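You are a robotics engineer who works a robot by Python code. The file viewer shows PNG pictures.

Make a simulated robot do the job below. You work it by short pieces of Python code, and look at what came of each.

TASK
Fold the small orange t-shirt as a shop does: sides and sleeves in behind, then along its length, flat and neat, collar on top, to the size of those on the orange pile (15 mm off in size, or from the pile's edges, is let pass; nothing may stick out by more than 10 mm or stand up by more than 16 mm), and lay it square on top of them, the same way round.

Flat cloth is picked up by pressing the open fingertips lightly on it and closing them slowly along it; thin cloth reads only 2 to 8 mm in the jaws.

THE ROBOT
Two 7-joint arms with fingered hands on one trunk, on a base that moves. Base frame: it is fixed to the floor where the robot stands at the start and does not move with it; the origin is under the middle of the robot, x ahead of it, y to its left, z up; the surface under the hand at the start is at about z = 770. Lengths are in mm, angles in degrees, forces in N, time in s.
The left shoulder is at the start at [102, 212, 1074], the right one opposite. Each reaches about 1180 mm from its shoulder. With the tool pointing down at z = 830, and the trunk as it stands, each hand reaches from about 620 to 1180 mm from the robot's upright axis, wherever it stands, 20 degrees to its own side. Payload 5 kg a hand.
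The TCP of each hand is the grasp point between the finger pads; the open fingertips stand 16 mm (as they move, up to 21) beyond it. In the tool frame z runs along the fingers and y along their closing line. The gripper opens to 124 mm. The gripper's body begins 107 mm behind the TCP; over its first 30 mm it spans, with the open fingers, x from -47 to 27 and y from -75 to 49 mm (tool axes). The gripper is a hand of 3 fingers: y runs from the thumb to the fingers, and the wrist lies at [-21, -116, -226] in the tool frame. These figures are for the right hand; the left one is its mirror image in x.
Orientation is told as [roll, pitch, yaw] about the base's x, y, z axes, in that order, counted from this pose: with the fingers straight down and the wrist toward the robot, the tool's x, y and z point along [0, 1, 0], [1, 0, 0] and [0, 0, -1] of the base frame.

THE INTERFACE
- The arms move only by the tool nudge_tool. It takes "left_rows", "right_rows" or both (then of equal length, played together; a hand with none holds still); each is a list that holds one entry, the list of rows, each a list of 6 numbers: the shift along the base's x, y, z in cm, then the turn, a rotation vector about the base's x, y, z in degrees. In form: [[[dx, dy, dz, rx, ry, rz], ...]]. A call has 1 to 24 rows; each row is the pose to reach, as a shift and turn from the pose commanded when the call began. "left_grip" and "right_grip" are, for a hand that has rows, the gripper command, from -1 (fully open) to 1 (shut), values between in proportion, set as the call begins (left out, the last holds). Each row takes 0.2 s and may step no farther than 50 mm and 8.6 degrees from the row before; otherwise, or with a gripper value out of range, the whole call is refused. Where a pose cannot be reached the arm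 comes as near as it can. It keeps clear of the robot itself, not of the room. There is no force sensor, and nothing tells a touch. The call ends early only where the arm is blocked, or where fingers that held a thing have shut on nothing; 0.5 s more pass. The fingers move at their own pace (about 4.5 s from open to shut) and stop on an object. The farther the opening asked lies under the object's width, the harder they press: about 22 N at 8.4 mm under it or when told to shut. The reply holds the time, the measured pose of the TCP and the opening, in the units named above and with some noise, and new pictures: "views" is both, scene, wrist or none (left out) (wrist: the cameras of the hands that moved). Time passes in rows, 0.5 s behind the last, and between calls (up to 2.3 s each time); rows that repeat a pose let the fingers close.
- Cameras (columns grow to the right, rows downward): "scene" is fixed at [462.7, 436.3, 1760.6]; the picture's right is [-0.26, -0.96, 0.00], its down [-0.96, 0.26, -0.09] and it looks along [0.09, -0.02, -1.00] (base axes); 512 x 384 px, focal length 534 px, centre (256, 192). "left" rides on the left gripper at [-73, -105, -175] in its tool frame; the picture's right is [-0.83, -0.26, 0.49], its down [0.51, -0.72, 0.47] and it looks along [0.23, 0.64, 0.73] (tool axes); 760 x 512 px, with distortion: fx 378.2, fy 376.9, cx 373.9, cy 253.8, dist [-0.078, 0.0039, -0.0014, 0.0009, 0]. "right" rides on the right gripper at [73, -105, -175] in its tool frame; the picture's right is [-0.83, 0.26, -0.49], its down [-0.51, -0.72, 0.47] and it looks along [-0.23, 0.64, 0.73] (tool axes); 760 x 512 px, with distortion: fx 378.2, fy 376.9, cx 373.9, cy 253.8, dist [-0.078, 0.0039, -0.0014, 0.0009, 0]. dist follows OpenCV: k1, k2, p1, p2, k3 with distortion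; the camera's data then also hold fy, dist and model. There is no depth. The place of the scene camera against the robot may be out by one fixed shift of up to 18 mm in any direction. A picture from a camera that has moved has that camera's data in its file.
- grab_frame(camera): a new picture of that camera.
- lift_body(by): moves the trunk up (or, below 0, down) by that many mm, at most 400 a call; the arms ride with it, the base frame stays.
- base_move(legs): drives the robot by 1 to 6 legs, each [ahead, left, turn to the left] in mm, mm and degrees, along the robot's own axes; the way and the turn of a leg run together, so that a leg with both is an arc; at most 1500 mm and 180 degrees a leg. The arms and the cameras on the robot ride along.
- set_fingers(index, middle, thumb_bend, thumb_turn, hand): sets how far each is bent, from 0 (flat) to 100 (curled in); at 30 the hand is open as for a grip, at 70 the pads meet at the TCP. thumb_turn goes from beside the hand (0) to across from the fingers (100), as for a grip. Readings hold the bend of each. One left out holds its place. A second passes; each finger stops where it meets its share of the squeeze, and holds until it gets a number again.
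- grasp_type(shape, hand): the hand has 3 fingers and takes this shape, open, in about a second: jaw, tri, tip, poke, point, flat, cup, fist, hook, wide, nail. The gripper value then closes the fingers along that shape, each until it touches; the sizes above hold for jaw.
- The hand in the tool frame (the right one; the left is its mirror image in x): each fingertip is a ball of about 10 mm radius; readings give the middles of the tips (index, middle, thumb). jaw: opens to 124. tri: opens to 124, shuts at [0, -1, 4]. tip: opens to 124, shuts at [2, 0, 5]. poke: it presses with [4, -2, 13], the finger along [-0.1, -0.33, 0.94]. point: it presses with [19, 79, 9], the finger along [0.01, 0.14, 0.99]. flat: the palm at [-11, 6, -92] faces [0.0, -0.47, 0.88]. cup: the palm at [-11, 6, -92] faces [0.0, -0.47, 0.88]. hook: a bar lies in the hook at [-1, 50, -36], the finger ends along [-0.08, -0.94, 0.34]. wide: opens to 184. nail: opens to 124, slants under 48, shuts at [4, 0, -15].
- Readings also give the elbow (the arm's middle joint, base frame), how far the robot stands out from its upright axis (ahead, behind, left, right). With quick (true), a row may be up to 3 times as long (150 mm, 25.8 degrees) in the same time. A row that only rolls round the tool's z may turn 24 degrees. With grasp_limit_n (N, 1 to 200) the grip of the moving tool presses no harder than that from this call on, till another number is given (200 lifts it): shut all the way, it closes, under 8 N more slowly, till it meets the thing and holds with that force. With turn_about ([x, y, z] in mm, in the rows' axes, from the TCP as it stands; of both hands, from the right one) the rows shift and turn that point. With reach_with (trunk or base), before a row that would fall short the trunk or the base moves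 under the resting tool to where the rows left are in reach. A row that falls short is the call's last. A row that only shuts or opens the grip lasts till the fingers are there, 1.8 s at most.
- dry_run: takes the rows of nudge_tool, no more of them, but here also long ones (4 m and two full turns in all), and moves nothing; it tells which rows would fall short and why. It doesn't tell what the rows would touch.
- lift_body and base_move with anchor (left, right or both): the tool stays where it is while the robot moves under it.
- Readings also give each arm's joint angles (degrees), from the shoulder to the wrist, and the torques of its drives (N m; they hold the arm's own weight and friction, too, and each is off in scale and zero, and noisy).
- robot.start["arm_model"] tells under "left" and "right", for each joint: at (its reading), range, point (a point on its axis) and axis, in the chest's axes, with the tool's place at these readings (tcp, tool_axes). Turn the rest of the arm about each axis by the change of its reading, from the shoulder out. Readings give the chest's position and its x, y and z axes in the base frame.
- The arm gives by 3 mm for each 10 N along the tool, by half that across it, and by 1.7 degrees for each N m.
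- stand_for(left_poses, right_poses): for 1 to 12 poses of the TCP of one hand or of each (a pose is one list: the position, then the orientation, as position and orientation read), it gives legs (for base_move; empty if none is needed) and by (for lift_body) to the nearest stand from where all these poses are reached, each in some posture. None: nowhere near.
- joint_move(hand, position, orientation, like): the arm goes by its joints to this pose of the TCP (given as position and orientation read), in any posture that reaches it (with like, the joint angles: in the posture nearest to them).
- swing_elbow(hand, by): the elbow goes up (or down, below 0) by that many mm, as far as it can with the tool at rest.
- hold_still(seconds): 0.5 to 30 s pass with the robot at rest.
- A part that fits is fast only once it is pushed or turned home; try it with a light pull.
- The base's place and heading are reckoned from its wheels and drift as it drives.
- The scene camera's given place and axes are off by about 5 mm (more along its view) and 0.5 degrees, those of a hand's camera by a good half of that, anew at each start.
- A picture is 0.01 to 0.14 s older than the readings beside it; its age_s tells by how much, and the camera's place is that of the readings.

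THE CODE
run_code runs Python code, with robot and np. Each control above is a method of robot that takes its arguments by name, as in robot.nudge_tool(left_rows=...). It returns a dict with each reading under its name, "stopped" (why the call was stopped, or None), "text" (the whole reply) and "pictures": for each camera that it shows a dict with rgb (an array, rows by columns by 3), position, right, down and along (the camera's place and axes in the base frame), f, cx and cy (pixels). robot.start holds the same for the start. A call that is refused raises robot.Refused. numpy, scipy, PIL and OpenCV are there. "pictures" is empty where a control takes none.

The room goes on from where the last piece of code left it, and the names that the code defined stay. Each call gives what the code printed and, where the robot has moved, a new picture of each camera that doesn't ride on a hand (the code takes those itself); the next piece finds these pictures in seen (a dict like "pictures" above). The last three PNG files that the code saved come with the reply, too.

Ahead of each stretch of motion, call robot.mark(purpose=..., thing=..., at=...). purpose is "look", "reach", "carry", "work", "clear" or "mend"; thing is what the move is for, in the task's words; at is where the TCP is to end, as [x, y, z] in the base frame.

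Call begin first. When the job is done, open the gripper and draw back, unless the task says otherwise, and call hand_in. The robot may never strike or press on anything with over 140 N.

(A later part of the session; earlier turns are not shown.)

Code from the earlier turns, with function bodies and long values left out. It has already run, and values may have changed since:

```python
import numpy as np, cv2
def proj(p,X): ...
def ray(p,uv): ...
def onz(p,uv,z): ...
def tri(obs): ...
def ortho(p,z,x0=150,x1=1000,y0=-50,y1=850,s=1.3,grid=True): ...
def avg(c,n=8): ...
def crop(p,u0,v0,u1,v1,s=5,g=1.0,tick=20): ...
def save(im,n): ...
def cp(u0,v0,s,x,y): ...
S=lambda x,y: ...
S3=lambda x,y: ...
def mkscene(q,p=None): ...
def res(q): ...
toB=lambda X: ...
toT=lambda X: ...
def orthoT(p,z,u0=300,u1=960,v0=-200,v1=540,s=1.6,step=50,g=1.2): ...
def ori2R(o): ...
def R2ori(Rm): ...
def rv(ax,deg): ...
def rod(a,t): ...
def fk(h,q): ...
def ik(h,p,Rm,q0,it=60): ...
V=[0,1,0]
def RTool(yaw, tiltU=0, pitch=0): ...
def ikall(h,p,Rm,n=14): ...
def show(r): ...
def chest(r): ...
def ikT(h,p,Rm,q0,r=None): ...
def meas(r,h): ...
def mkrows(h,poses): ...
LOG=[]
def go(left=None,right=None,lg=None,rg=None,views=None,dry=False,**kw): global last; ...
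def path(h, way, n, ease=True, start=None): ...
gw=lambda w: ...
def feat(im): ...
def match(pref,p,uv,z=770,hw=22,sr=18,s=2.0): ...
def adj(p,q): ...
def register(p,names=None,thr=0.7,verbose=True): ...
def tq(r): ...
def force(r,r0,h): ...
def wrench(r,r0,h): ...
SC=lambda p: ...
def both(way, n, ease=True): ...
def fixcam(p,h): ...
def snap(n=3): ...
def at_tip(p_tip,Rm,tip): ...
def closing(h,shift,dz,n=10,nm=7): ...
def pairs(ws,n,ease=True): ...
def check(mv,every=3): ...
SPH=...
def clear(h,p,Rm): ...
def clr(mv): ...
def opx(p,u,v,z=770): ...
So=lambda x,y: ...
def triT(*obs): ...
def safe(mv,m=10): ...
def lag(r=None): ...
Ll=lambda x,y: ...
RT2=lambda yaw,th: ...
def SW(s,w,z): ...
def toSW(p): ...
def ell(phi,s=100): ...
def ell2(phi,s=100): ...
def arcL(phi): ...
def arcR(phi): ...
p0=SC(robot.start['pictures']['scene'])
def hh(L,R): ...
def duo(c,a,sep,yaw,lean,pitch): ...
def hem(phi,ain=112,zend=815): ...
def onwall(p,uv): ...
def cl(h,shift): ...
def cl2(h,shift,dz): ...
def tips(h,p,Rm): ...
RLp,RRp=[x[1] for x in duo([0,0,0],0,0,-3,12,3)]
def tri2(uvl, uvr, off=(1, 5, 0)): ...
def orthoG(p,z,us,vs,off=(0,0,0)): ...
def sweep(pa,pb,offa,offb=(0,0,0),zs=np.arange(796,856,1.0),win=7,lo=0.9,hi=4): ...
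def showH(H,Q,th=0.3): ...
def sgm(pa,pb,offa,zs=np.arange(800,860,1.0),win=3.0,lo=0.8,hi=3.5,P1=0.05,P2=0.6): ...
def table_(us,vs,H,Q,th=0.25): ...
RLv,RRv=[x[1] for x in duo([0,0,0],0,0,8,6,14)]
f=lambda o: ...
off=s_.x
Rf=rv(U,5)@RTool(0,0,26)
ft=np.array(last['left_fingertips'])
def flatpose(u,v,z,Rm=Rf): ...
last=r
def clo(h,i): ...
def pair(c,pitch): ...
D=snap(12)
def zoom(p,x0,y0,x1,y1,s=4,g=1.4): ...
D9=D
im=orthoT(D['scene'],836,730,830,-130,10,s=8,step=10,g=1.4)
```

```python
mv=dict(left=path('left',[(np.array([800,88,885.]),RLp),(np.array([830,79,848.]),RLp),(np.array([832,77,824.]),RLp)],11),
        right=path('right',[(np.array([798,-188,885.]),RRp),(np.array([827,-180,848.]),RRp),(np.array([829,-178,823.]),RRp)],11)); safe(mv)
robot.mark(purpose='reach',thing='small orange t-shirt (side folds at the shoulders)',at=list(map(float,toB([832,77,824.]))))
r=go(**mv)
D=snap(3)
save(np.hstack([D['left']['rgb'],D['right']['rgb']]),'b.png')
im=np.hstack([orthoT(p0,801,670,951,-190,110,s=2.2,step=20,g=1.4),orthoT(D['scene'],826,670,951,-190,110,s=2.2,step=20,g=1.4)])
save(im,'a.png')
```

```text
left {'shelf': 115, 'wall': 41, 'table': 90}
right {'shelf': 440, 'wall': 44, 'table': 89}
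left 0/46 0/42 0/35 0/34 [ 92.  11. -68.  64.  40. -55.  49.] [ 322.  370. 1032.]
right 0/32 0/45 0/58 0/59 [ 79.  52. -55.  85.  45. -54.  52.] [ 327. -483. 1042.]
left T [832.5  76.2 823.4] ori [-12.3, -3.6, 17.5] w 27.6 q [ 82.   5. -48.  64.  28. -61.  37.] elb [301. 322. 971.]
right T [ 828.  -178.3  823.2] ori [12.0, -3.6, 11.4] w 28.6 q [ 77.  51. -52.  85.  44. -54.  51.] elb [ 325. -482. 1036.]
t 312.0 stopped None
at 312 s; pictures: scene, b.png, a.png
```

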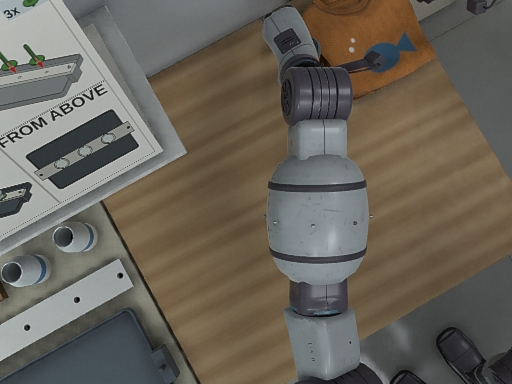

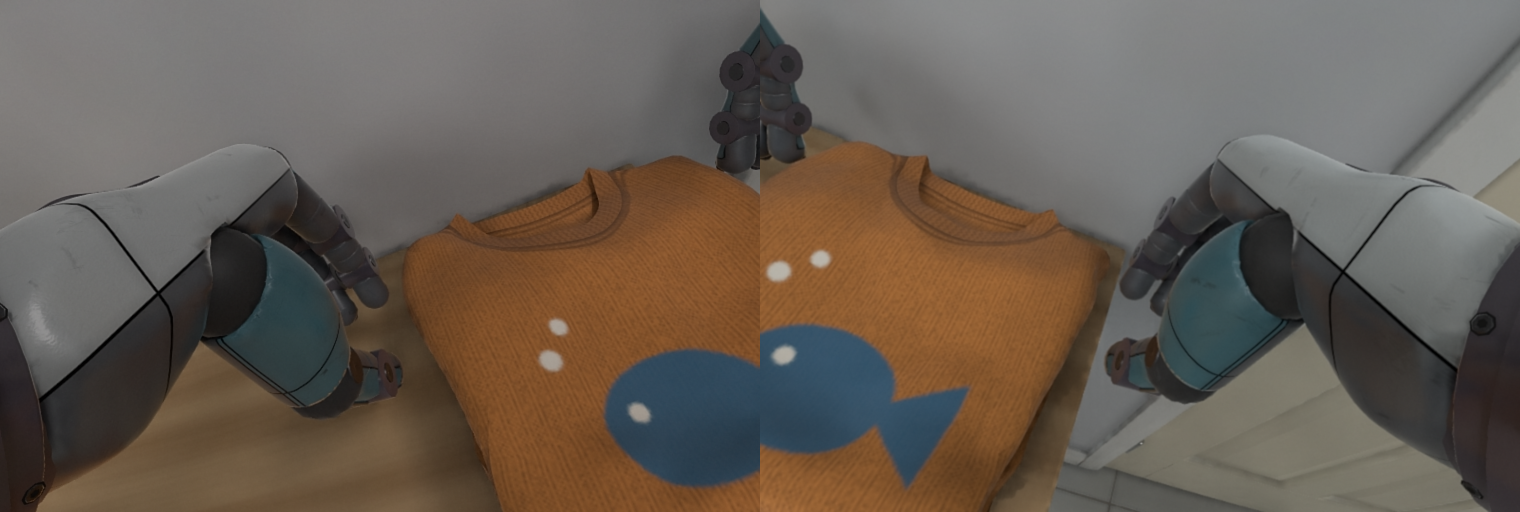

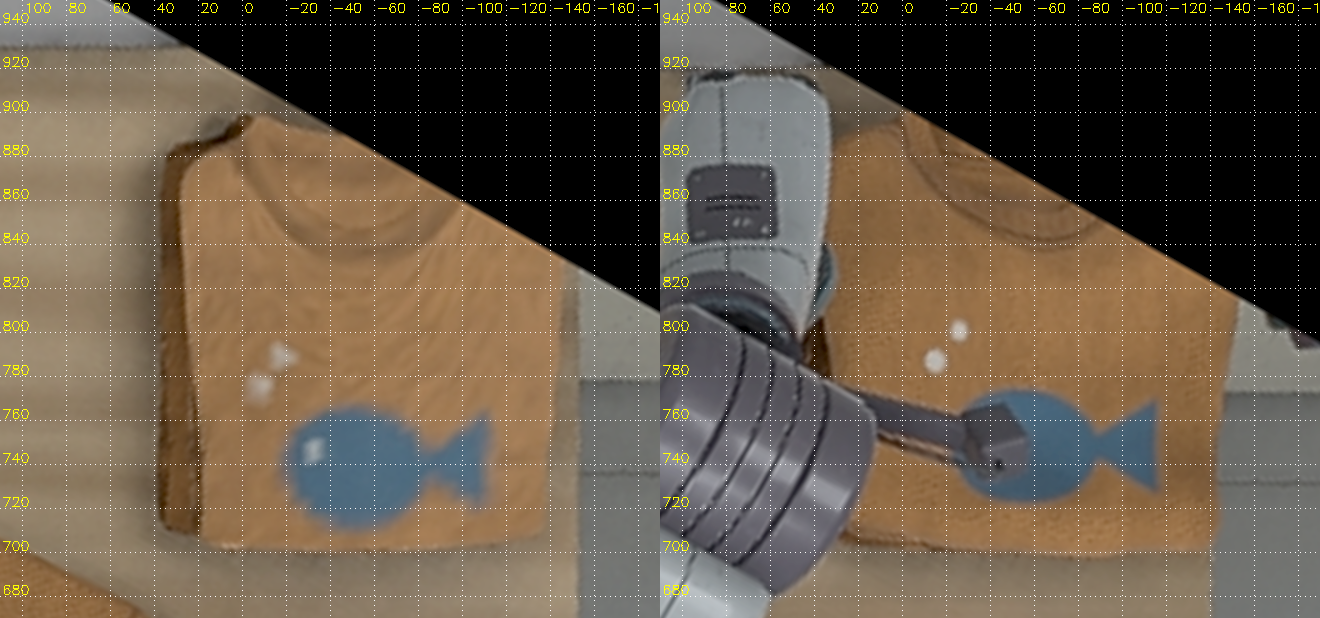

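```python
D=snap(8); Dpre=D
save(np.hstack([orthoT(D['left'],822,690,921,-190,90,s=2.4,step=20,g=1.4),orthoT(D['right'],822,690,921,-190,90,s=2.4,step=20,g=1.4)]),'c.png')
print(hh((np.array([832,35,827.]),RLp),(np.array([829,-147,826.]),RRp)))
mv=dict(left=path('left',[(np.array([832,56,824.]),RLp),(np.array([832,35,827.]),RLp)],8),
        right=path('right',[(np.array([829,-162,823.]),RRp),(np.array([829,-146,825.]),RRp)],8)); safe(mv)
robot.mark(purpose='work',thing='small orange t-shirt (push the side folds in)',at=list(map(float,toB([832,35,827.]))))
r=go(**mv)
D=snap(3)
save(np.hstack([D['left']['rgb'],D['right']['rgb']]),'b.png')
```

```text
(52, 7, 7)
left {'shelf': 124, 'wall': 41, 'table': 90}
right {'shelf': 408, 'wall': 44, 'table': 89}
left 0/32 0/31 0/30 [ 93.   7. -70.  63.  39. -55.  52.] [ 333.  344. 1038.]
right 0/59 0/59 0/59 [ 79.  49. -54.  85.  42. -56.  54.] [ 337. -466. 1034.]
left T [832.1  34.6 827.9] ori [-12.2, -3.7, 17.5] w 27.6 q [ 83.   2. -50.  63.  26. -62.  40.] elb [310. 299. 975.]
right T [ 828.  -146.2  826. ] ori [12.0, -3.6, 11.4] w 28.6 q [ 78.  49. -52.  86.  42. -56.  53.] elb [ 335. -465. 1028.]
t 314.0 stopped None
at 314 s; pictures: scene, c.png, b.png
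```

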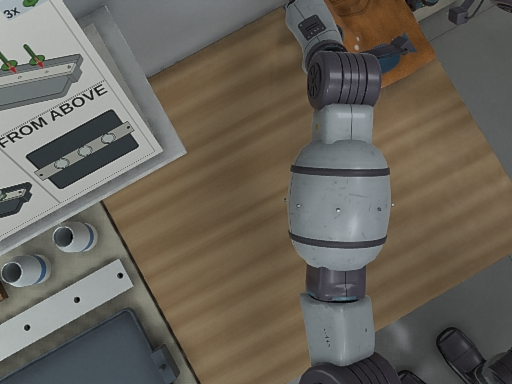

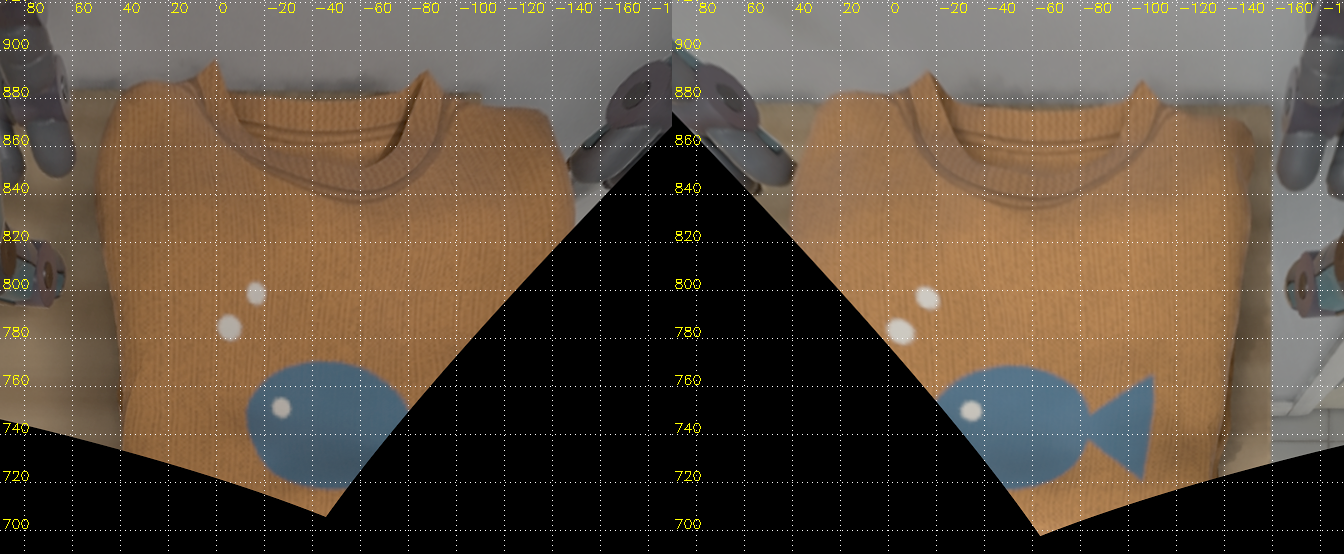

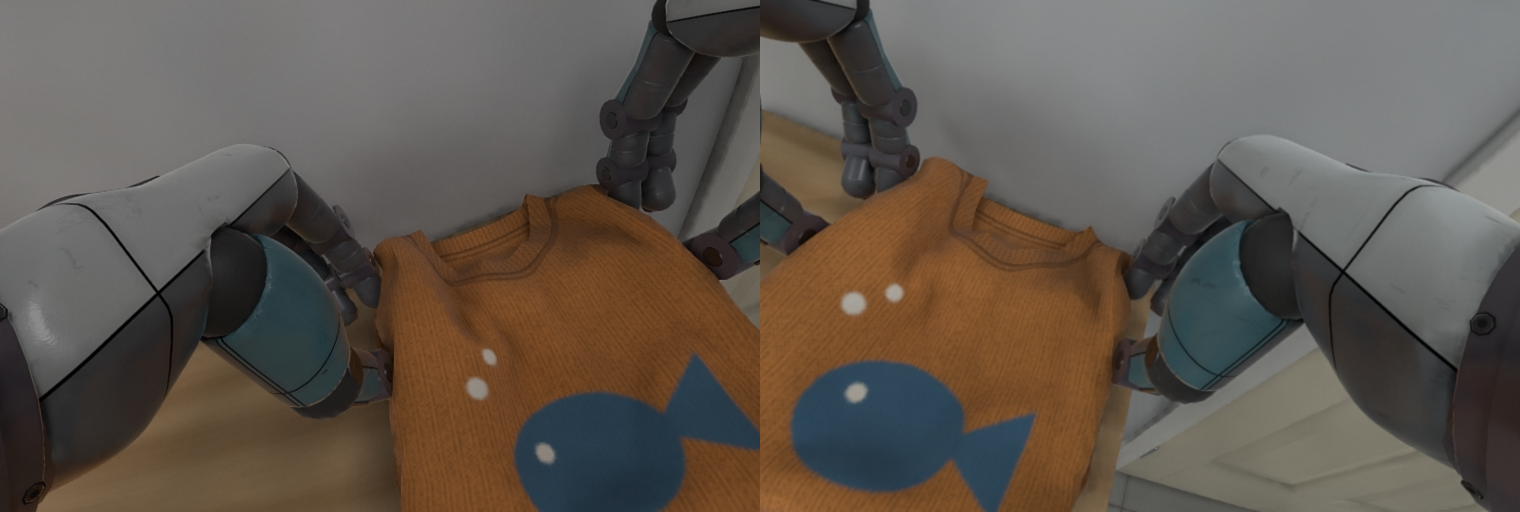

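```python
mv=dict(left=path('left',[(np.array([832,56,827.]),RLp),(np.array([832,77,828.]),RLp)],6),
        right=path('right',[(np.array([829,-162,826.]),RRp),(np.array([829,-178,827.]),RRp)],6)); safe(mv)
robot.mark(purpose='clear',thing='small orange t-shirt',at=list(map(float,toB([832,77,828.]))))
r=go(**mv)
D=snap(10)
save(np.hstack([D['left']['rgb'],D['right']['rgb']]),'b.png')
save(np.hstack([orthoT(D['left'],822,690,921,-190,90,s=2.4,step=20,g=1.4),orthoT(D['right'],822,690,921,-190,90,s=2.4,step=20,g=1.4)]),'c.png')
us,vs,H,Q=sgm(Dpre['left'],Dpre['right'],off,lo=0.9,hi=4,win=3.5); table_(us,vs,H,Q)
us,vs,H,Q=sgm(D['left'],D['right'],off,lo=0.9,hi=4,win=3.5); table_(us,vs,H,Q)
```

```text
left {'shelf': 120, 'wall': 41, 'table': 93}
right {'shelf': 412, 'wall': 44, 'table': 91}
left 0/30 0/33 0/34 [ 92.  11. -68.  64.  40. -55.  49.] [ 323.  371. 1034.]
right 0/59 0/59 0/59 [ 78.  51. -54.  85.  45. -54.  51.] [ 327. -483. 1040.]
left T [832.1  76.9 828.7] ori [-12.3, -3.7, 17.5] w 27.6 q [ 83.   5. -48.  64.  28. -62.  37.] elb [302. 324. 972.]
right T [ 828.3 -178.4  827.8] ori [12.0, -3.6, 11.4] w 28.6 q [ 77.  51. -52.  85.  44. -55.  50.] elb [ 325. -481. 1034.]
t 315.6 stopped None
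       35   25   15    5   -5  -15  -25  -35  -45  -55  -65  -75  -85  -95 -105 -115 -125 -135 -145 -155
 899  814  812  812  811  819  815  815  808  811  813  811  812  812  812  814  810  809  809  809  807
 889  824  825  823  823  828  830  826  826  824  824  824  802  823  815  814  816  820  820  839  837
 879  835  838  838  833  819  818  817  814  814  811  802  806  807  815  816  816  830  828  834  838
 869  845  847  847  849  822  822  847  851  821  821  847  808  846  843  845  818  839  844  845  842
 859  848  854  857  859  824  849  852  857  857  856  856  858  853  851  821  820  852  852  850  833
 849  827  828  828  831  824  828  828  859  826  828  826  822  859  825  824  828  859  859  852  849
 839  828  829  831  834  832  832  832  833  833  834  831  828  829  828  831  830  833  835  835  834
 829    .  832  834  836  836  835  834  835  837  837  835  832  831  834  834  835  836  838  836    .
 819    .  829  836  838  838  837  836  836  837  837  837  836  837  836  836  837  837  837  833    .
 809    .  811  838  839  839  837  836  836  837  837  837  837  836  835  835  837  837  823  820    .
 799    .  800  807  838  838  838  836  835  834  836  836  835  833  833  833    .  824  807  802    .
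 789    .    .    .    .  813  836  835  832  831  832  833  832  830  830  831  816  801  800    .    .
 779    .    .    .    .    .  836  834  830  829  830  831  830  829  829  835    .  802    .    .    .
 769    .    .    .    .    .    .  821  829  828  828  830  829  828    .    .  809    .    .    .    .
 759    .    .    .    .    .  807  826  827  827  826  828  828  828  824    .    .    .    .    .    .
 749    .    .    .    .    .    .  813  828  826  825  825  828  828    .    .    .    .    .    .    .
 739    .    .    .    .    .    .    .    .  847  849  811  831    .    .    .    .    .    .    .    .
 729    .    .    .    .    .    .    .  800  800  801  803  813    .    .    .    .    .    .    .    .
 719    .    .    .    .    .    .    .    .  800  804    .    .    .    .    .    .    .    .    .    .
 709    .    .    .    .    .    .    .    .    .  813  800    .    .    .    .    .    .    .    .    .
 699    .    .    .    .    .    .    .    .    .    .    .    .    .    .    .    .    .    .    .    .
 689    .    .    .    .    .    .    .    .    .    .    .    .    .    .    .    .    .    .    .    .
       35   25   15    5   -5  -15  -25  -35  -45  -55  -65  -75  -85  -95 -105 -115 -125 -135 -145 -155
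 899  815  820  822  825  825  806  818  809  811  813  812  814  814  813  813  811  811  810  809  810
 889  825  830  829  832  836  835  818  817  818  823  802  802  821  815  814  816  820  819  839  818
 879  835  843  843    .  843  845  818  818  817  814  802  802  813  814  815  817  830  831  840  844
 869  821  848  833  854  846  813  818  818  821  824  848  807  847  843  817  840  841  840  840  844
 859  824  831  831  848  848  835  836  819  822  834  857  859  854  855  820  853  852  852  851  834
 849  823  826  823    .  833  835  828    .  828  829  823  823  825  824  822  827  859  859  855  837
 839  829  828  839  840  842  841  829  831  833  833  829  828  828  827  826  830  835  845  842  838
 829  816  831  832  841  843  844  833  836  838  838  833  831  831  833  834  834  837  837  832    .
 819  800    .  836  842  843  844  838  837  838  838  835  834  835  835  836  836  837  839    .    .
 809  800    .  835  844  844  843  839  837  837  837  836  834  835  834  835  837    .  829  827    .
 799    .    .  815  845  843  843  839  836  833  836  835  832  831  832  833  834  825  813  807    .
 789    .    .  802  803  842  841  838  835  829  832  832  831  829  828  830    .  803  801    .    .
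 779    .    .    .  805  803  839  837  829  828  828  831  830  827  827  829  832  805    .    .    .
 769    .    .    .    .    .    .  821  828  826  827  830  829    .  848  801  814    .    .    .    .
 759    .    .    .    .  800  814  827  826  825  824  828  827  826  826    .    .    .    .    .    .
 749    .    .    .    .    .    .  818  805  825  824  825  827  829    .    .    .    .    .    .    .
 739    .    .    .    .    .    .  800    .  824  825  824  832    .    .    .    .    .    .    .    .
 729    .    .    .    .    .    .    .  800    .  804  807  811    .    .    .    .    .    .    .    .
 719    .    .    .    .    .    .    .    .  800  809  808    .    .    .    .    .    .    .    .    .
 709    .    .    .    .    .    .    .    .    .  816  802    .    .    .    .    .    .    .    .    .
 699    .    .    .    .    .    .    .    .    .    .    .    .    .    .    .    .    .    .    .    .
 689    .    .    .    .    .    .    .    .    .    .    .    .    .    .    .    .    .    .    .    .
at 316 s; pictures: scene, b.png, c.png
```

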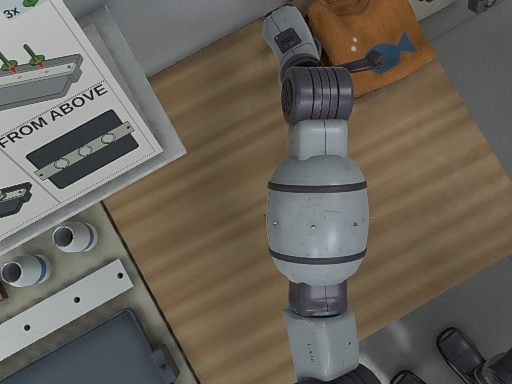

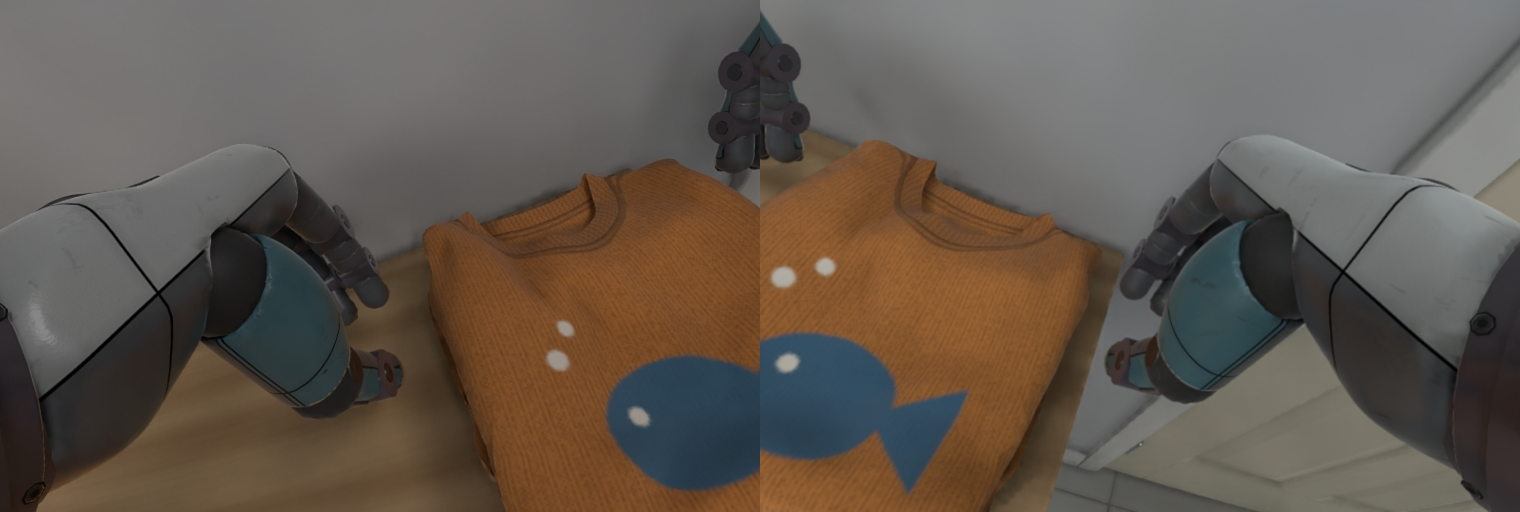

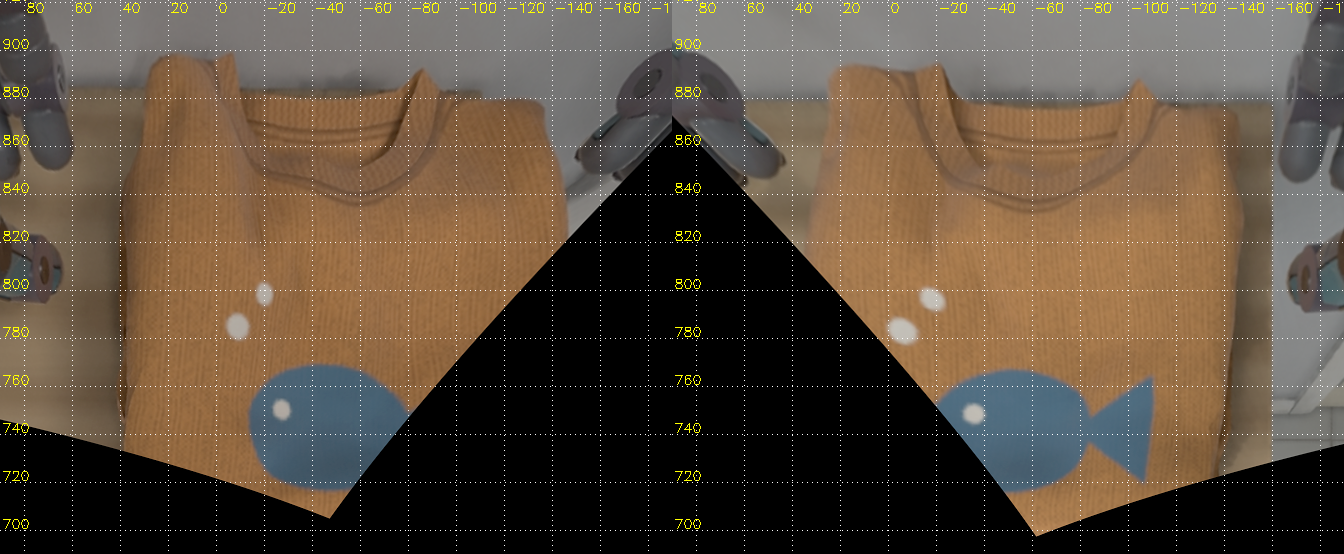

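```python
print(Rf, ft)
print('finger dir',Rf@np.array([0,0.88,0.47]),'palm normal',Rf@np.array([0,-0.47,0.88]),'palm',Rf@np.array([-11,6,-92.]))
p,Rm=flatpose(850,12,818); print(p,[ (p+Rm@np.array(t)).round(1) for t in ft], 'palm',p+Rm@np.array([11,6,-92.]),clear('left',p,Rm))
# earlier flat-hand poses
for r in LOG:
    if r.get('left_shape')=='flat': print(r['time'],toT(np.array(r['left_position'])).round(0),r['left_orientation'],r['left_joint angles'])
```

```text
[[ 0.   0.9  0.4]
 [ 1.  -0.   0.1]
 [ 0.1  0.4 -0.9]] [[-16.1 116.9 -27.9]
 [ 15.3 124.  -17.1]
 [-57.3  65.5 -56.4]]
finger dir [ 1.  0. -0.] palm normal [-0.   0.1 -1. ] palm [-34.9 -18.4  84. ]
[746.    2.8 757.2] [array([838.9, -19.9, 831.8]), array([850.,  12., 828.]), array([780.2, -61.2, 831.3])] palm [711.1   6.4 843.2] {'shelf': np.float64(314.92435979356196), 'wall': np.float64(147.15368768270923), 'table': np.float64(2.4125005150435754)}
279.7 [705.  95. 905.] [-4.2, -15.7, 6.6] [75.5, 19.5, -50.6, 99.5, 22.9, -68.0, 37.8]
281.8 [742.  20. 807.] [5.3, -25.6, 12.0] [69.8, 8.3, -58.0, 88.1, -9.5, -62.9, 50.4]
283.7 [742.  20. 755.] [5.3, -25.7, 11.9] [67.6, 8.0, -59.3, 83.7, -13.0, -58.0, 53.7]
285.4 [742.  20. 751.] [5.2, -26.0, 12.0] [67.3, 8.0, -59.3, 83.4, -13.5, -57.5, 54.1]
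288.1 [700. 105. 905.] [-3.9, -16.0, 6.4] [75.1, 20.7, -50.1, 100.7, 23.2, -67.9, 37.4]
at 316 s; pictures: none, as the robot has not moved
```

```python
mv=dict(left=path('left',[(np.array([815,86,868.]),RLp),(np.array([700,105,905.]),RLv)],9),
        right=path('right',[(np.array([812,-186,868.]),RRp),(np.array([702,-200,905.]),RRv)],9)); safe(mv)
robot.mark(purpose='clear',thing='small orange t-shirt',at=list(map(float,toB([700,105,905.]))))
r=go(**mv)
D=snap(14); D10=D
im=np.hstack([orthoT(p0,801,670,951,-190,70,s=2.4,step=20,g=1.4),orthoT(D['scene'],826,670,951,-190,70,s=2.4,step=20,g=1.4)])
save(im,'c.png')
save(zoom(D['left'],400,130,720,380),'a.png')
save(zoom(D['right'],45,130,365,380),'b.png')
us,vs,H,Q=sgm(D['left'],D['right'],off,lo=0.9,hi=4,win=3.5); table_(us,vs,H,Q)
```

```text
left {'shelf': 113, 'wall': 45, 'table': 108}
right {'shelf': 441, 'wall': 48, 'table': 107}
left 0/33 0/43 0/43 [ 86.  27. -66. 101.  28. -62.  51.] [ 244.  491. 1011.]
right 0/58 0/44 0/30 [ 69.  69. -50. 114.  33. -52.  58.] [ 233. -584. 1095.]
left T [700.6 104.5 905.3] ori [-4.2, -16.0, 6.5] w 27.6 q [ 75.  21. -50. 101.  24. -68.  38.] elb [222. 440. 935.]
right T [ 701.4 -199.7  905.7] ori [4.2, -16.1, 22.6] w 28.6 q [ 70.  69. -50. 114.  33. -52.  58.] elb [ 233. -585. 1097.]
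t 317.8 stopped None
       35   25   15    5   -5  -15  -25  -35  -45  -55  -65  -75  -85  -95 -105 -115 -125 -135 -145 -155
 899  820    .  828  829  829  822  820  809  808  805  806  805  806  813  814  811  811  813  813  811
 889  817  831  833  834  833  829  819  815  814  813  813  812  813  813  815  816  818  819  819  816
 879  820  832  833  836  834  835  817  821  819  819  819  811  818  829  816  823  824  825  824  820
 869  825  831  832  839  836  831  819  819  826  827  827  815  816  816  818  829  830  829  825  823
 859  830  831  831  842  829  831  817  822  832  832  834  835  820  839  821  840  840  838  826  826
 849  835  832  832  841  836  833  833  833  837  839  841  824  825  847  823  838  846  816  815  812
 839  842  842    .  842  842  847  830    .  841  846  848  829  829  826  853  851  850  818  817  816
 829  849  836    .  838  844  844  827  835  836  836  835  831  832  858  859  852  853  843  835  837
 819  855  838  843  844  845  847  847  810  839  839  837  835  836    .  837  837  838  844  835  832
 809  859  827  842  845  845  844  844  838  839  839  837  836  836  836  836  838  838  841  836  836
 799  852  828  845  844  845  844  839  837  835  837    .  834  833  833  834  836  838  840  837  837
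 789  825  829  847  844  844  842  839  837  831  836  835  832  830  830  831  834  838  840  837  843
 779  827  822  854  843  842  840  838  831  829  830  833  831  828  828  830  831  835  839  820  843
 769  821    .  859  842  840  840  835  823  827  822  831  830  828    .  832  832  834  850  846  844
 759  821  828  851  839  838  836  833  827  826  826  830  827    .  835  833  832  833  810  809  807
 749  821  830  855  838  838  837  831  828  826  826  824  827  829  832  833  832  832  812  819  840
 739  824  840  859  838  838  836  834  828  827  826  825  826  831  831  833  833  833  840  821  832
 729  826  839  806  839  839  838  835  833  824  820  826  831  833  835  835  835  844  843  822  822
 719  828  844  823  840  839  838  834  834  831  831  833  834  833  837  838  856  834  833  822  822
 709  825  852  835  840  839  837  823  836  836  836  836  836  837  838  840  859  859  855  815  850
 699  800  801  800  801  801  800  811  807  808  804  805  808  818  838  818  817  859  814  805  800
 689  800  846  810  809  812  810  809  809  817  823  823  826  826  825  824  823  856  824  826  840
at 318 s; pictures: scene, c.png, a.png, b.png
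```

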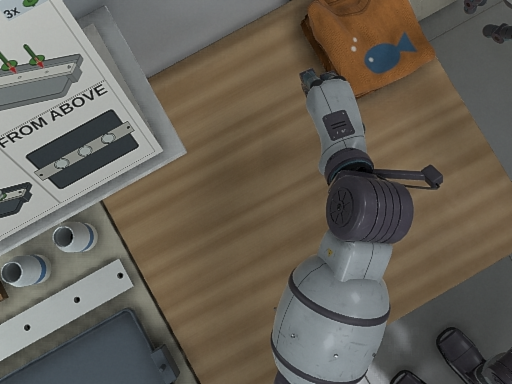

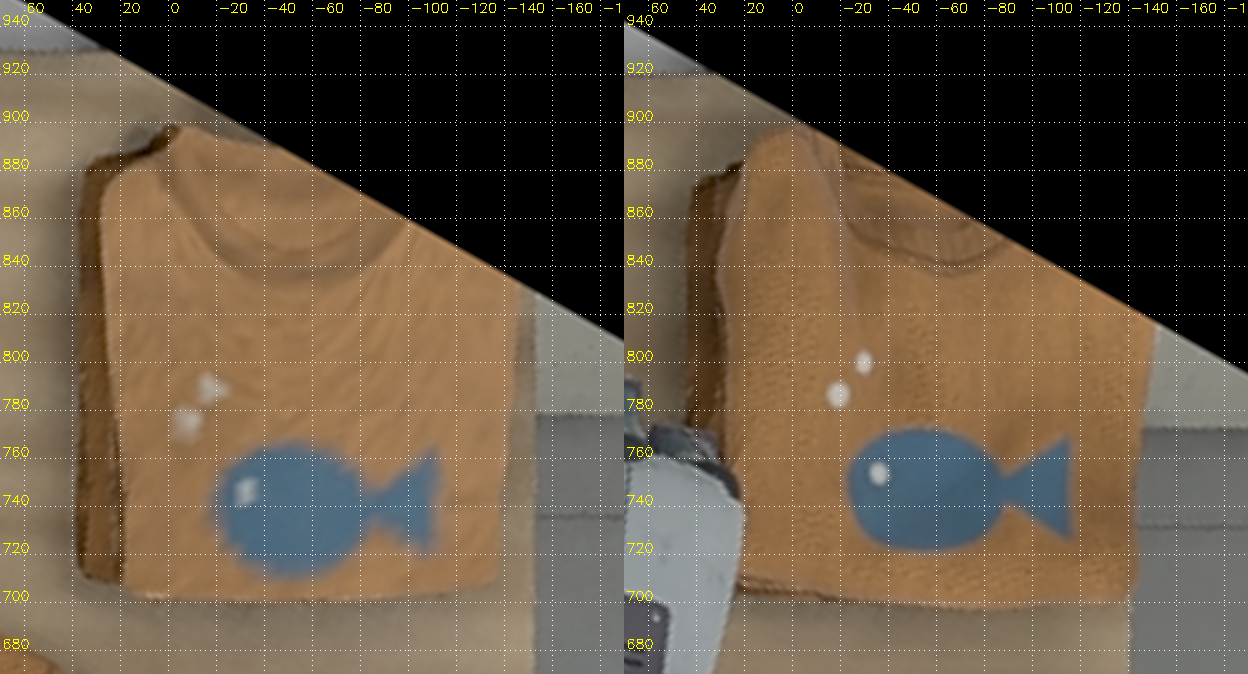

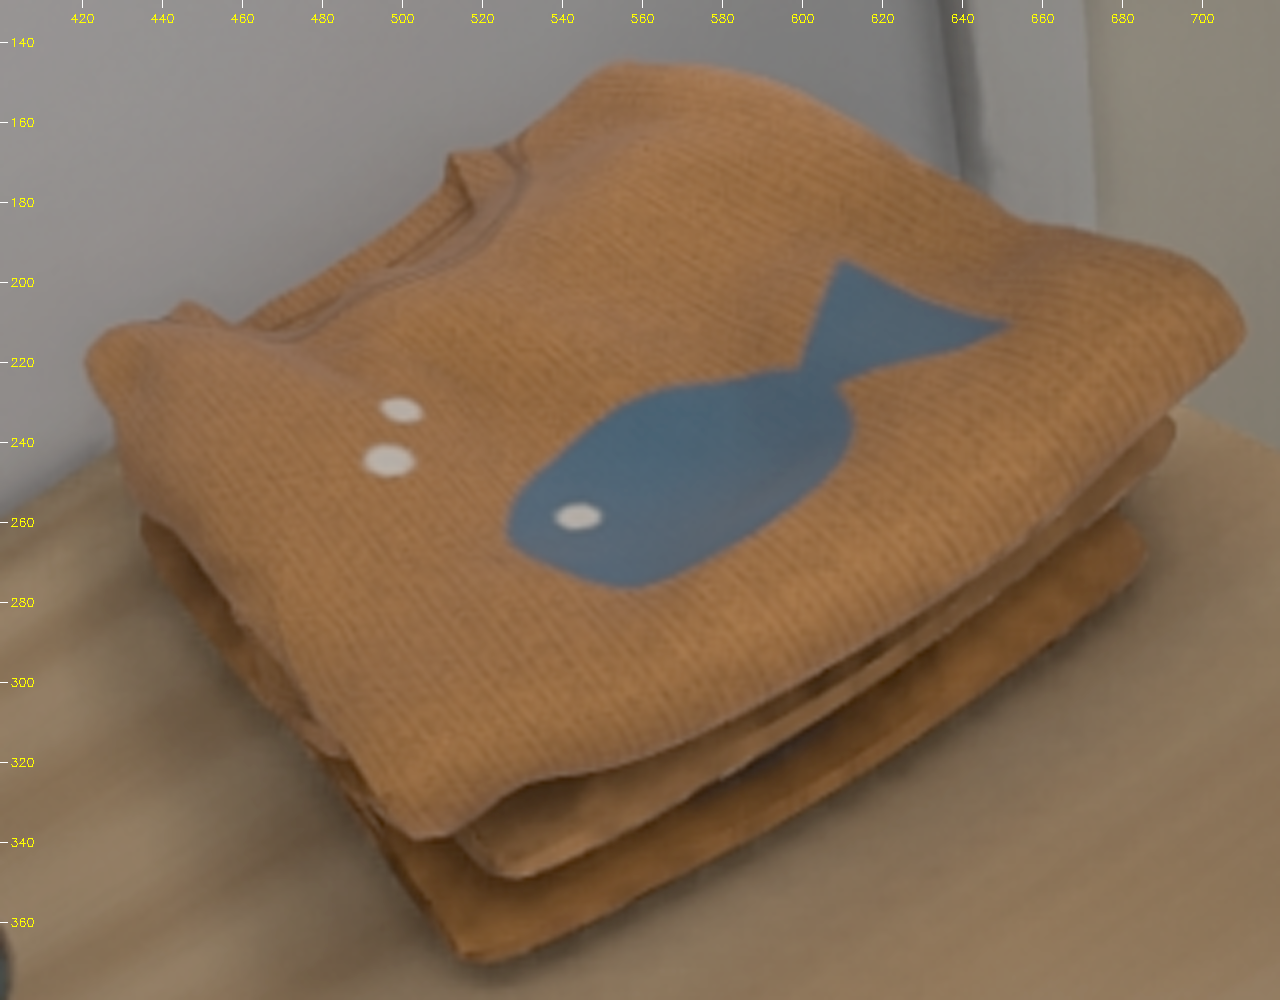

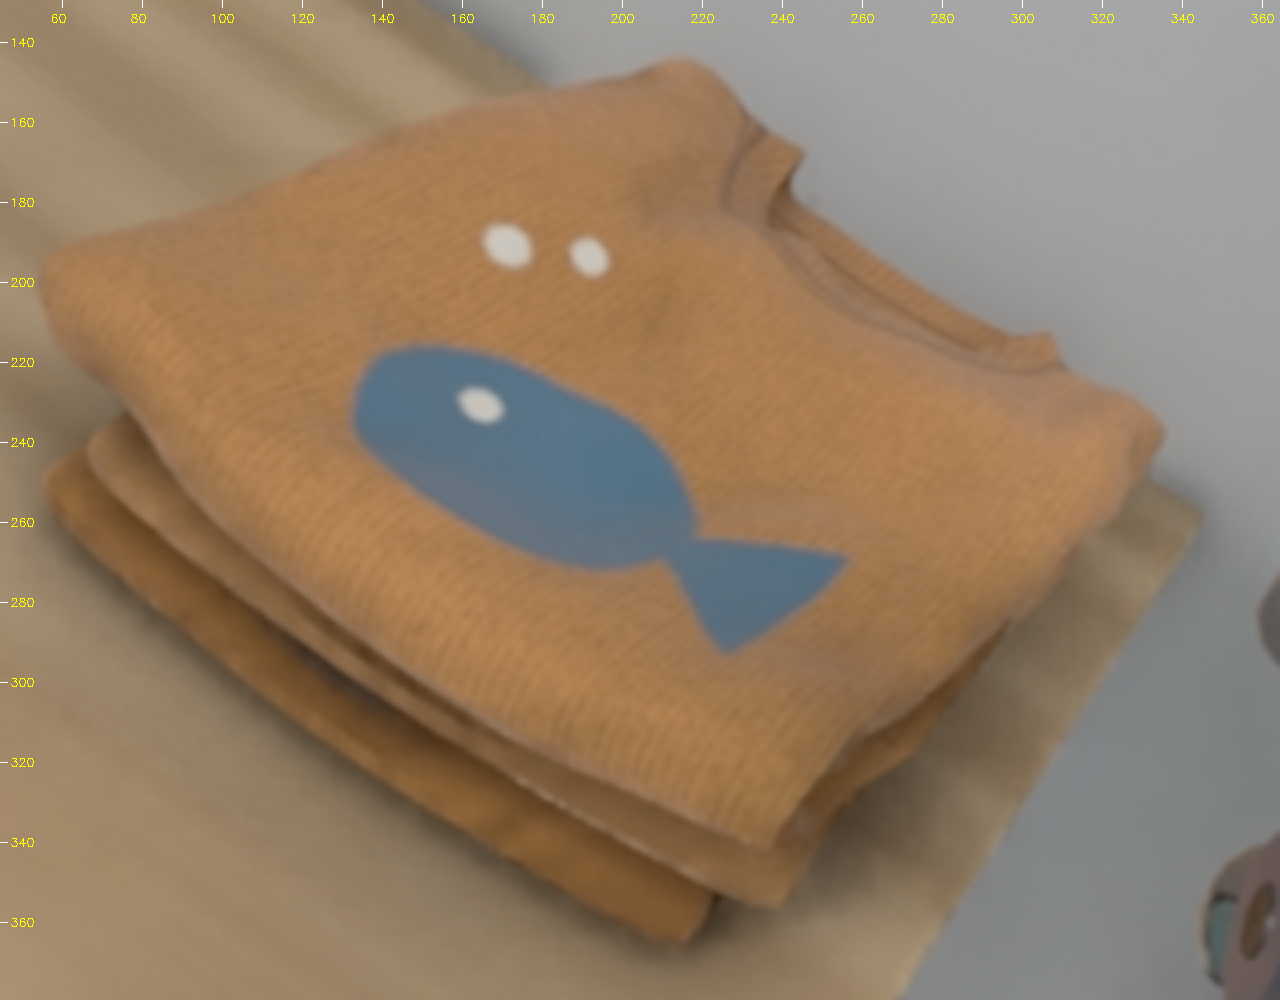

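```python
def rayT(p,uv,o=(0,0,0)):
    a=toT(np.array(p['position'],float)); b=toT(onz(p,uv,800.)) if False else None
    K=np.array([[p['f'],0,p['cx']],[0,p.get('fy',p['f']),p['cy']],[0,0,1]],float)
    x,y=cv2.undistortPoints(np.array([[uv]],float),K,np.array(p.get('dist',[0]*5),float))[0,0]
    d=x*np.array(p['right'])+y*np.array(p['down'])+np.array(p['along'])
    return a-np.array(o,float),toT(d)
def mask_o(p):
    f=p['rgb'].astype(float); return (f[...,0]/(f[...,2]+1)>1.9)&((f[...,0]-f[...,1])/(f[...,0]+1)>0.27)
def crest(D,h,xs,vpl,y0=130,y1=260):
    m=mask_o(D[h]); out=[]
    for x in xs:
        ys=np.nonzero(m[y0:y1,x])[0]
        if not len(ys): continue
        a,d=rayT(D[h],(x,y0+ys[0]-0.5),off if h=='left' else (0,0,0)); t=(vpl-a[1])/d[1]; P=a+t*d; out.append((int(round(P[0])),round(float(P[2]),1)))
    return out
for nm,DD in(('before',D9),('after',D10)):
    for v in(-125,-135): print(nm,'right',v,crest(DD,'left',range(550,712,8),v))
    for v in(5,15): print(nm,'left',v,crest(DD,'right',range(58,225,8),v))
```

```text
before right -125 [(847, 838.1), (833, 845.9), (820, 850.6), (809, 854.0), (798, 856.0), (789, 856.9), (780, 856.8), (772, 855.6), (764, 853.5), (756, 851.5), (749, 849.6), (742, 848.7), (735, 846.9), (728, 845.2), (721, 847.2), (715, 849.2), (708, 850.2), (702, 852.1), (697, 852.2), (691, 849.9)]
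before right -135 [(864, 826.4), (849, 834.6), (836, 839.7), (824, 843.2), (813, 845.4), (803, 846.3), (793, 846.1), (785, 844.9), (776, 842.7), (768, 840.5), (761, 838.5), (753, 837.6), (746, 835.7), (738, 833.9), (731, 836.0), (724, 838.1), (718, 839.2), (711, 841.1), (705, 841.3), (699, 838.8)]
before left 5 [(691, 860.7), (696, 860.6), (702, 859.6), (708, 858.7), (714, 857.6), (721, 856.6), (728, 857.4), (735, 857.2), (742, 858.1), (749, 859.0), (757, 859.9), (765, 860.9), (773, 863.0), (782, 862.1), (791, 860.0), (801, 859.0), (813, 855.6), (825, 853.2), (838, 849.4), (853, 841.3), (872, 827.9)]
before left 15 [(699, 849.8), (705, 849.7), (712, 848.6), (718, 847.6), (725, 846.5), (732, 845.4), (739, 846.2), (746, 846.1), (754, 847.0), (761, 847.9), (769, 848.9), (778, 850.0), (786, 852.2), (796, 851.2), (806, 849.1), (817, 848.0), (829, 844.4), (841, 841.8), (855, 837.8), (872, 829.2), (892, 815.1)]
after right -125 [(848, 841.2), (834, 847.7), (823, 850.1), (811, 853.5), (801, 854.5), (791, 855.5), (782, 856.5), (774, 854.3), (766, 853.3), (758, 851.3), (751, 849.4), (743, 849.5), (736, 847.8), (729, 846.1), (723, 847.2), (716, 848.4), (710, 850.3), (704, 851.3), (698, 852.3), (692, 850.9), (687, 844.6)]
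after right -135 [(866, 829.7), (851, 836.4), (838, 839.0), (826, 842.6), (815, 843.7), (805, 844.7), (795, 845.7), (787, 843.5), (778, 842.4), (770, 840.3), (762, 838.3), (754, 838.4), (747, 836.6), (740, 834.8), (733, 836.0), (726, 837.2), (719, 839.2), (713, 840.3), (707, 841.4), (701, 839.9), (695, 833.2)]
after left 5 [(692, 859.7), (697, 859.5), (703, 858.5), (709, 857.5), (716, 856.5), (722, 855.4), (729, 856.1), (736, 855.9), (743, 855.8), (751, 855.7), (759, 856.5), (767, 856.4), (776, 855.3), (785, 855.2), (795, 852.9), (805, 850.4), (817, 847.9), (829, 845.1), (841, 844.8), (853, 844.5), (869, 840.0)]
after left 15 [(701, 848.7), (707, 848.5), (713, 847.5), (719, 846.4), (726, 845.3), (733, 844.2), (740, 844.9), (747, 844.7), (755, 844.6), (763, 844.4), (771, 845.3), (780, 845.2), (790, 844.0), (799, 843.9), (810, 841.5), (821, 838.9), (833, 836.2), (846, 833.3), (859, 832.9), (872, 832.6), (888, 827.9)]
at 318 s; pictures: none, as the robot has not moved
```

```python
Rf2=rv(V,-5)@Rf
print('tilt check',[(Rf2@np.array(t)).round(1) for t in ft],(Rf2@np.array([11,6,-92.])).round(1))
Lup=flatpose(845,34,872,Rf2); Lt=flatpose(847,32,846,Rf2); Ld=flatpose(847,24,821,Rf2)
print([(Ld[0]+Rf2@np.array(t)).round(1) for t in ft],'palm',(Ld[0]+Rf2@np.array([11,6,-92.])).round(1))
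for c,r_ in SPH: print(c,r_,(Ld[0]+Rf2@(np.array(c,float)*[-1,1,1])).round())
Rd=(np.array([686,-120,828.]),RRv); print(tips('right',*Rd),hh(Ld,Rd),hh(Lup,(Rd[0]+[0,0,40],RRv)))
for c,r_ in SPH: print(c,r_,(Rd[0]+RRv@np.array(c,float)).round())
```

```text
tilt check [array([ 86. , -22.7,  82.4]), array([97.4,  9.2, 79.6]), array([ 27.6, -64. ,  76.8])] [-42.3   3.5  82.6]
[array([835.6,  -7.9, 833.8]), array([847.,  24., 831.]), array([777.2, -49.2, 828.2])] palm [707.3  18.4 834. ]
(0, 0, 0) 22 [750.  15. 751.]
(0, 40, -30) 25 [768.  11. 798.]
(0, 45, -70) 28 [752.   8. 834.]
(-8, 10, -115) 42 [699.  13. 855.]
(-12, -40, -150) 45 [638.  17. 860.]
(-18, -83, -182) 45 [585.  22. 866.]
(-21, -116, -226) 68 [534.  22. 887.]
(73, -105, -175) 24 [570. -68. 841.]
(0, -40, -70) 30 [679.  11. 791.]
[array([ 708.7, -108.3,  830.6]), array([ 713.6, -132. ,  829.4]), array([ 663.4, -122.5,  817.7])] (42, 6, 7) (44, 6, 7)
(0, 0, 0) 22 [ 686. -120.  828.]
(0, 40, -30) 25 [ 716. -118.  868.]
(0, 45, -70) 28 [ 711. -121.  907.]
(-8, 10, -115) 42 [ 667. -139.  941.]
(-12, -40, -150) 45 [ 611. -153.  960.]
(-18, -83, -182) 45 [ 562. -169.  979.]
(-21, -116, -226) 68 [ 520. -181. 1012.]
(73, -105, -175) 24 [529. -81. 972.]
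(0, -40, -70) 30 [ 630. -133.  884.]
at 318 s; pictures: none, as the robot has not moved
```

```python
Rup=(np.array([682,-122,878.]),RRv); Rt=(np.array([683,-120,856.]),RRv); Rd=(np.array([688,-120,830.]),RRv)
Lp=path('left',[Lup,Lt],10,ease=False); Lp=Lp+path('left',[Ld],6,start=Lp[-1])
Rp=path('right',[Rup,Rt],10,ease=False); Rp=Rp+path('right',[Rd],6,start=Rp[-1])
print([hh(a,b)[0] for a,b in zip(Lp,Rp)])
print([min((p+Rm@np.array(t))[2] for t in ft).round() for p,Rm in Lp],[max((p+Rm@np.array(t))[0] for t in ft).round() for p,Rm in Lp])
mv=dict(left=Lp,right=Rp); check(mv,4); t=go(**mv,dry=True); print(t); assert t.startswith('every')
robot.mark(purpose='work',thing='small orange t-shirt (pat it flat)',at=list(map(float,toB(Ld[0]))))
r=robot.grasp_type(shape='flat',hand='left'); last=r; LOG.append(r); print(r['stopped'],r['left_fingertips'])
r=go(**mv)
D=snap(3)
save(np.hstack([D['left']['rgb'],D['right']['rgb']]),'b.png')
```

```text
[143, 112, 87, 69, 61, 61, 53, 48, 48, 50, 49, 49, 47, 46, 44, 44]
[np.float64(951.0), np.float64(945.0), np.float64(939.0), np.float64(931.0), np.float64(921.0), np.float64(911.0), np.float64(900.0), np.float64(888.0), np.float64(872.0), np.float64(853.0), np.float64(850.0), np.float64(846.0), np.float64(841.0), np.float64(836.0), np.float64(831.0), np.float64(828.0)] [np.float64(823.0), np.float64(829.0), np.float64(834.0), np.float64(838.0), np.float64(842.0), np.float64(844.0), np.float64(845.0), np.float64(845.0), np.float64(846.0), np.float64(847.0), np.float64(847.0), np.float64(847.0), np.float64(847.0), np.float64(847.0), np.float64(847.0), np.float64(847.0)]
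left 0/45 0/39 0/34 0/33 0/32 [ 69.   9. -65.  82. -19. -56.  63.] [220. 336. 881.]
right 0/29 0/27 0/28 0/30 0/31 [ 62.  57. -48. 113.  20. -57.  61.] [ 252. -532. 1010.]
every row is in reach
left fingertips at the last pose, as now bent (base frame): [[747.0, 199.0, 759.0], [741.0, 223.0, 761.0], [703.0, 198.0, 735.0]]
right fingertips at the last pose, as now bent (base frame): [[715.0, 73.0, 833.0], [724.0, 52.0, 832.0], [674.0, 47.0, 820.0]]
None [[-15.0, 114.4, -24.5], [15.1, 125.3, -16.6], [-58.6, 65.8, -57.5]]
left T [750.   14.6 751.8] ori [5.5, -30.9, 11.9] w 0.0 q [ 66.   7. -59.  82. -21. -54.  57.] elb [203. 316. 860.]
right T [ 686.9 -120.4  831.1] ori [4.2, -15.9, 22.6] w 28.6 q [ 66.  59. -53. 113.  21. -56.  64.] elb [ 259. -539. 1030.]
t 322.5 stopped None
at 323 s; pictures: scene, b.png
```

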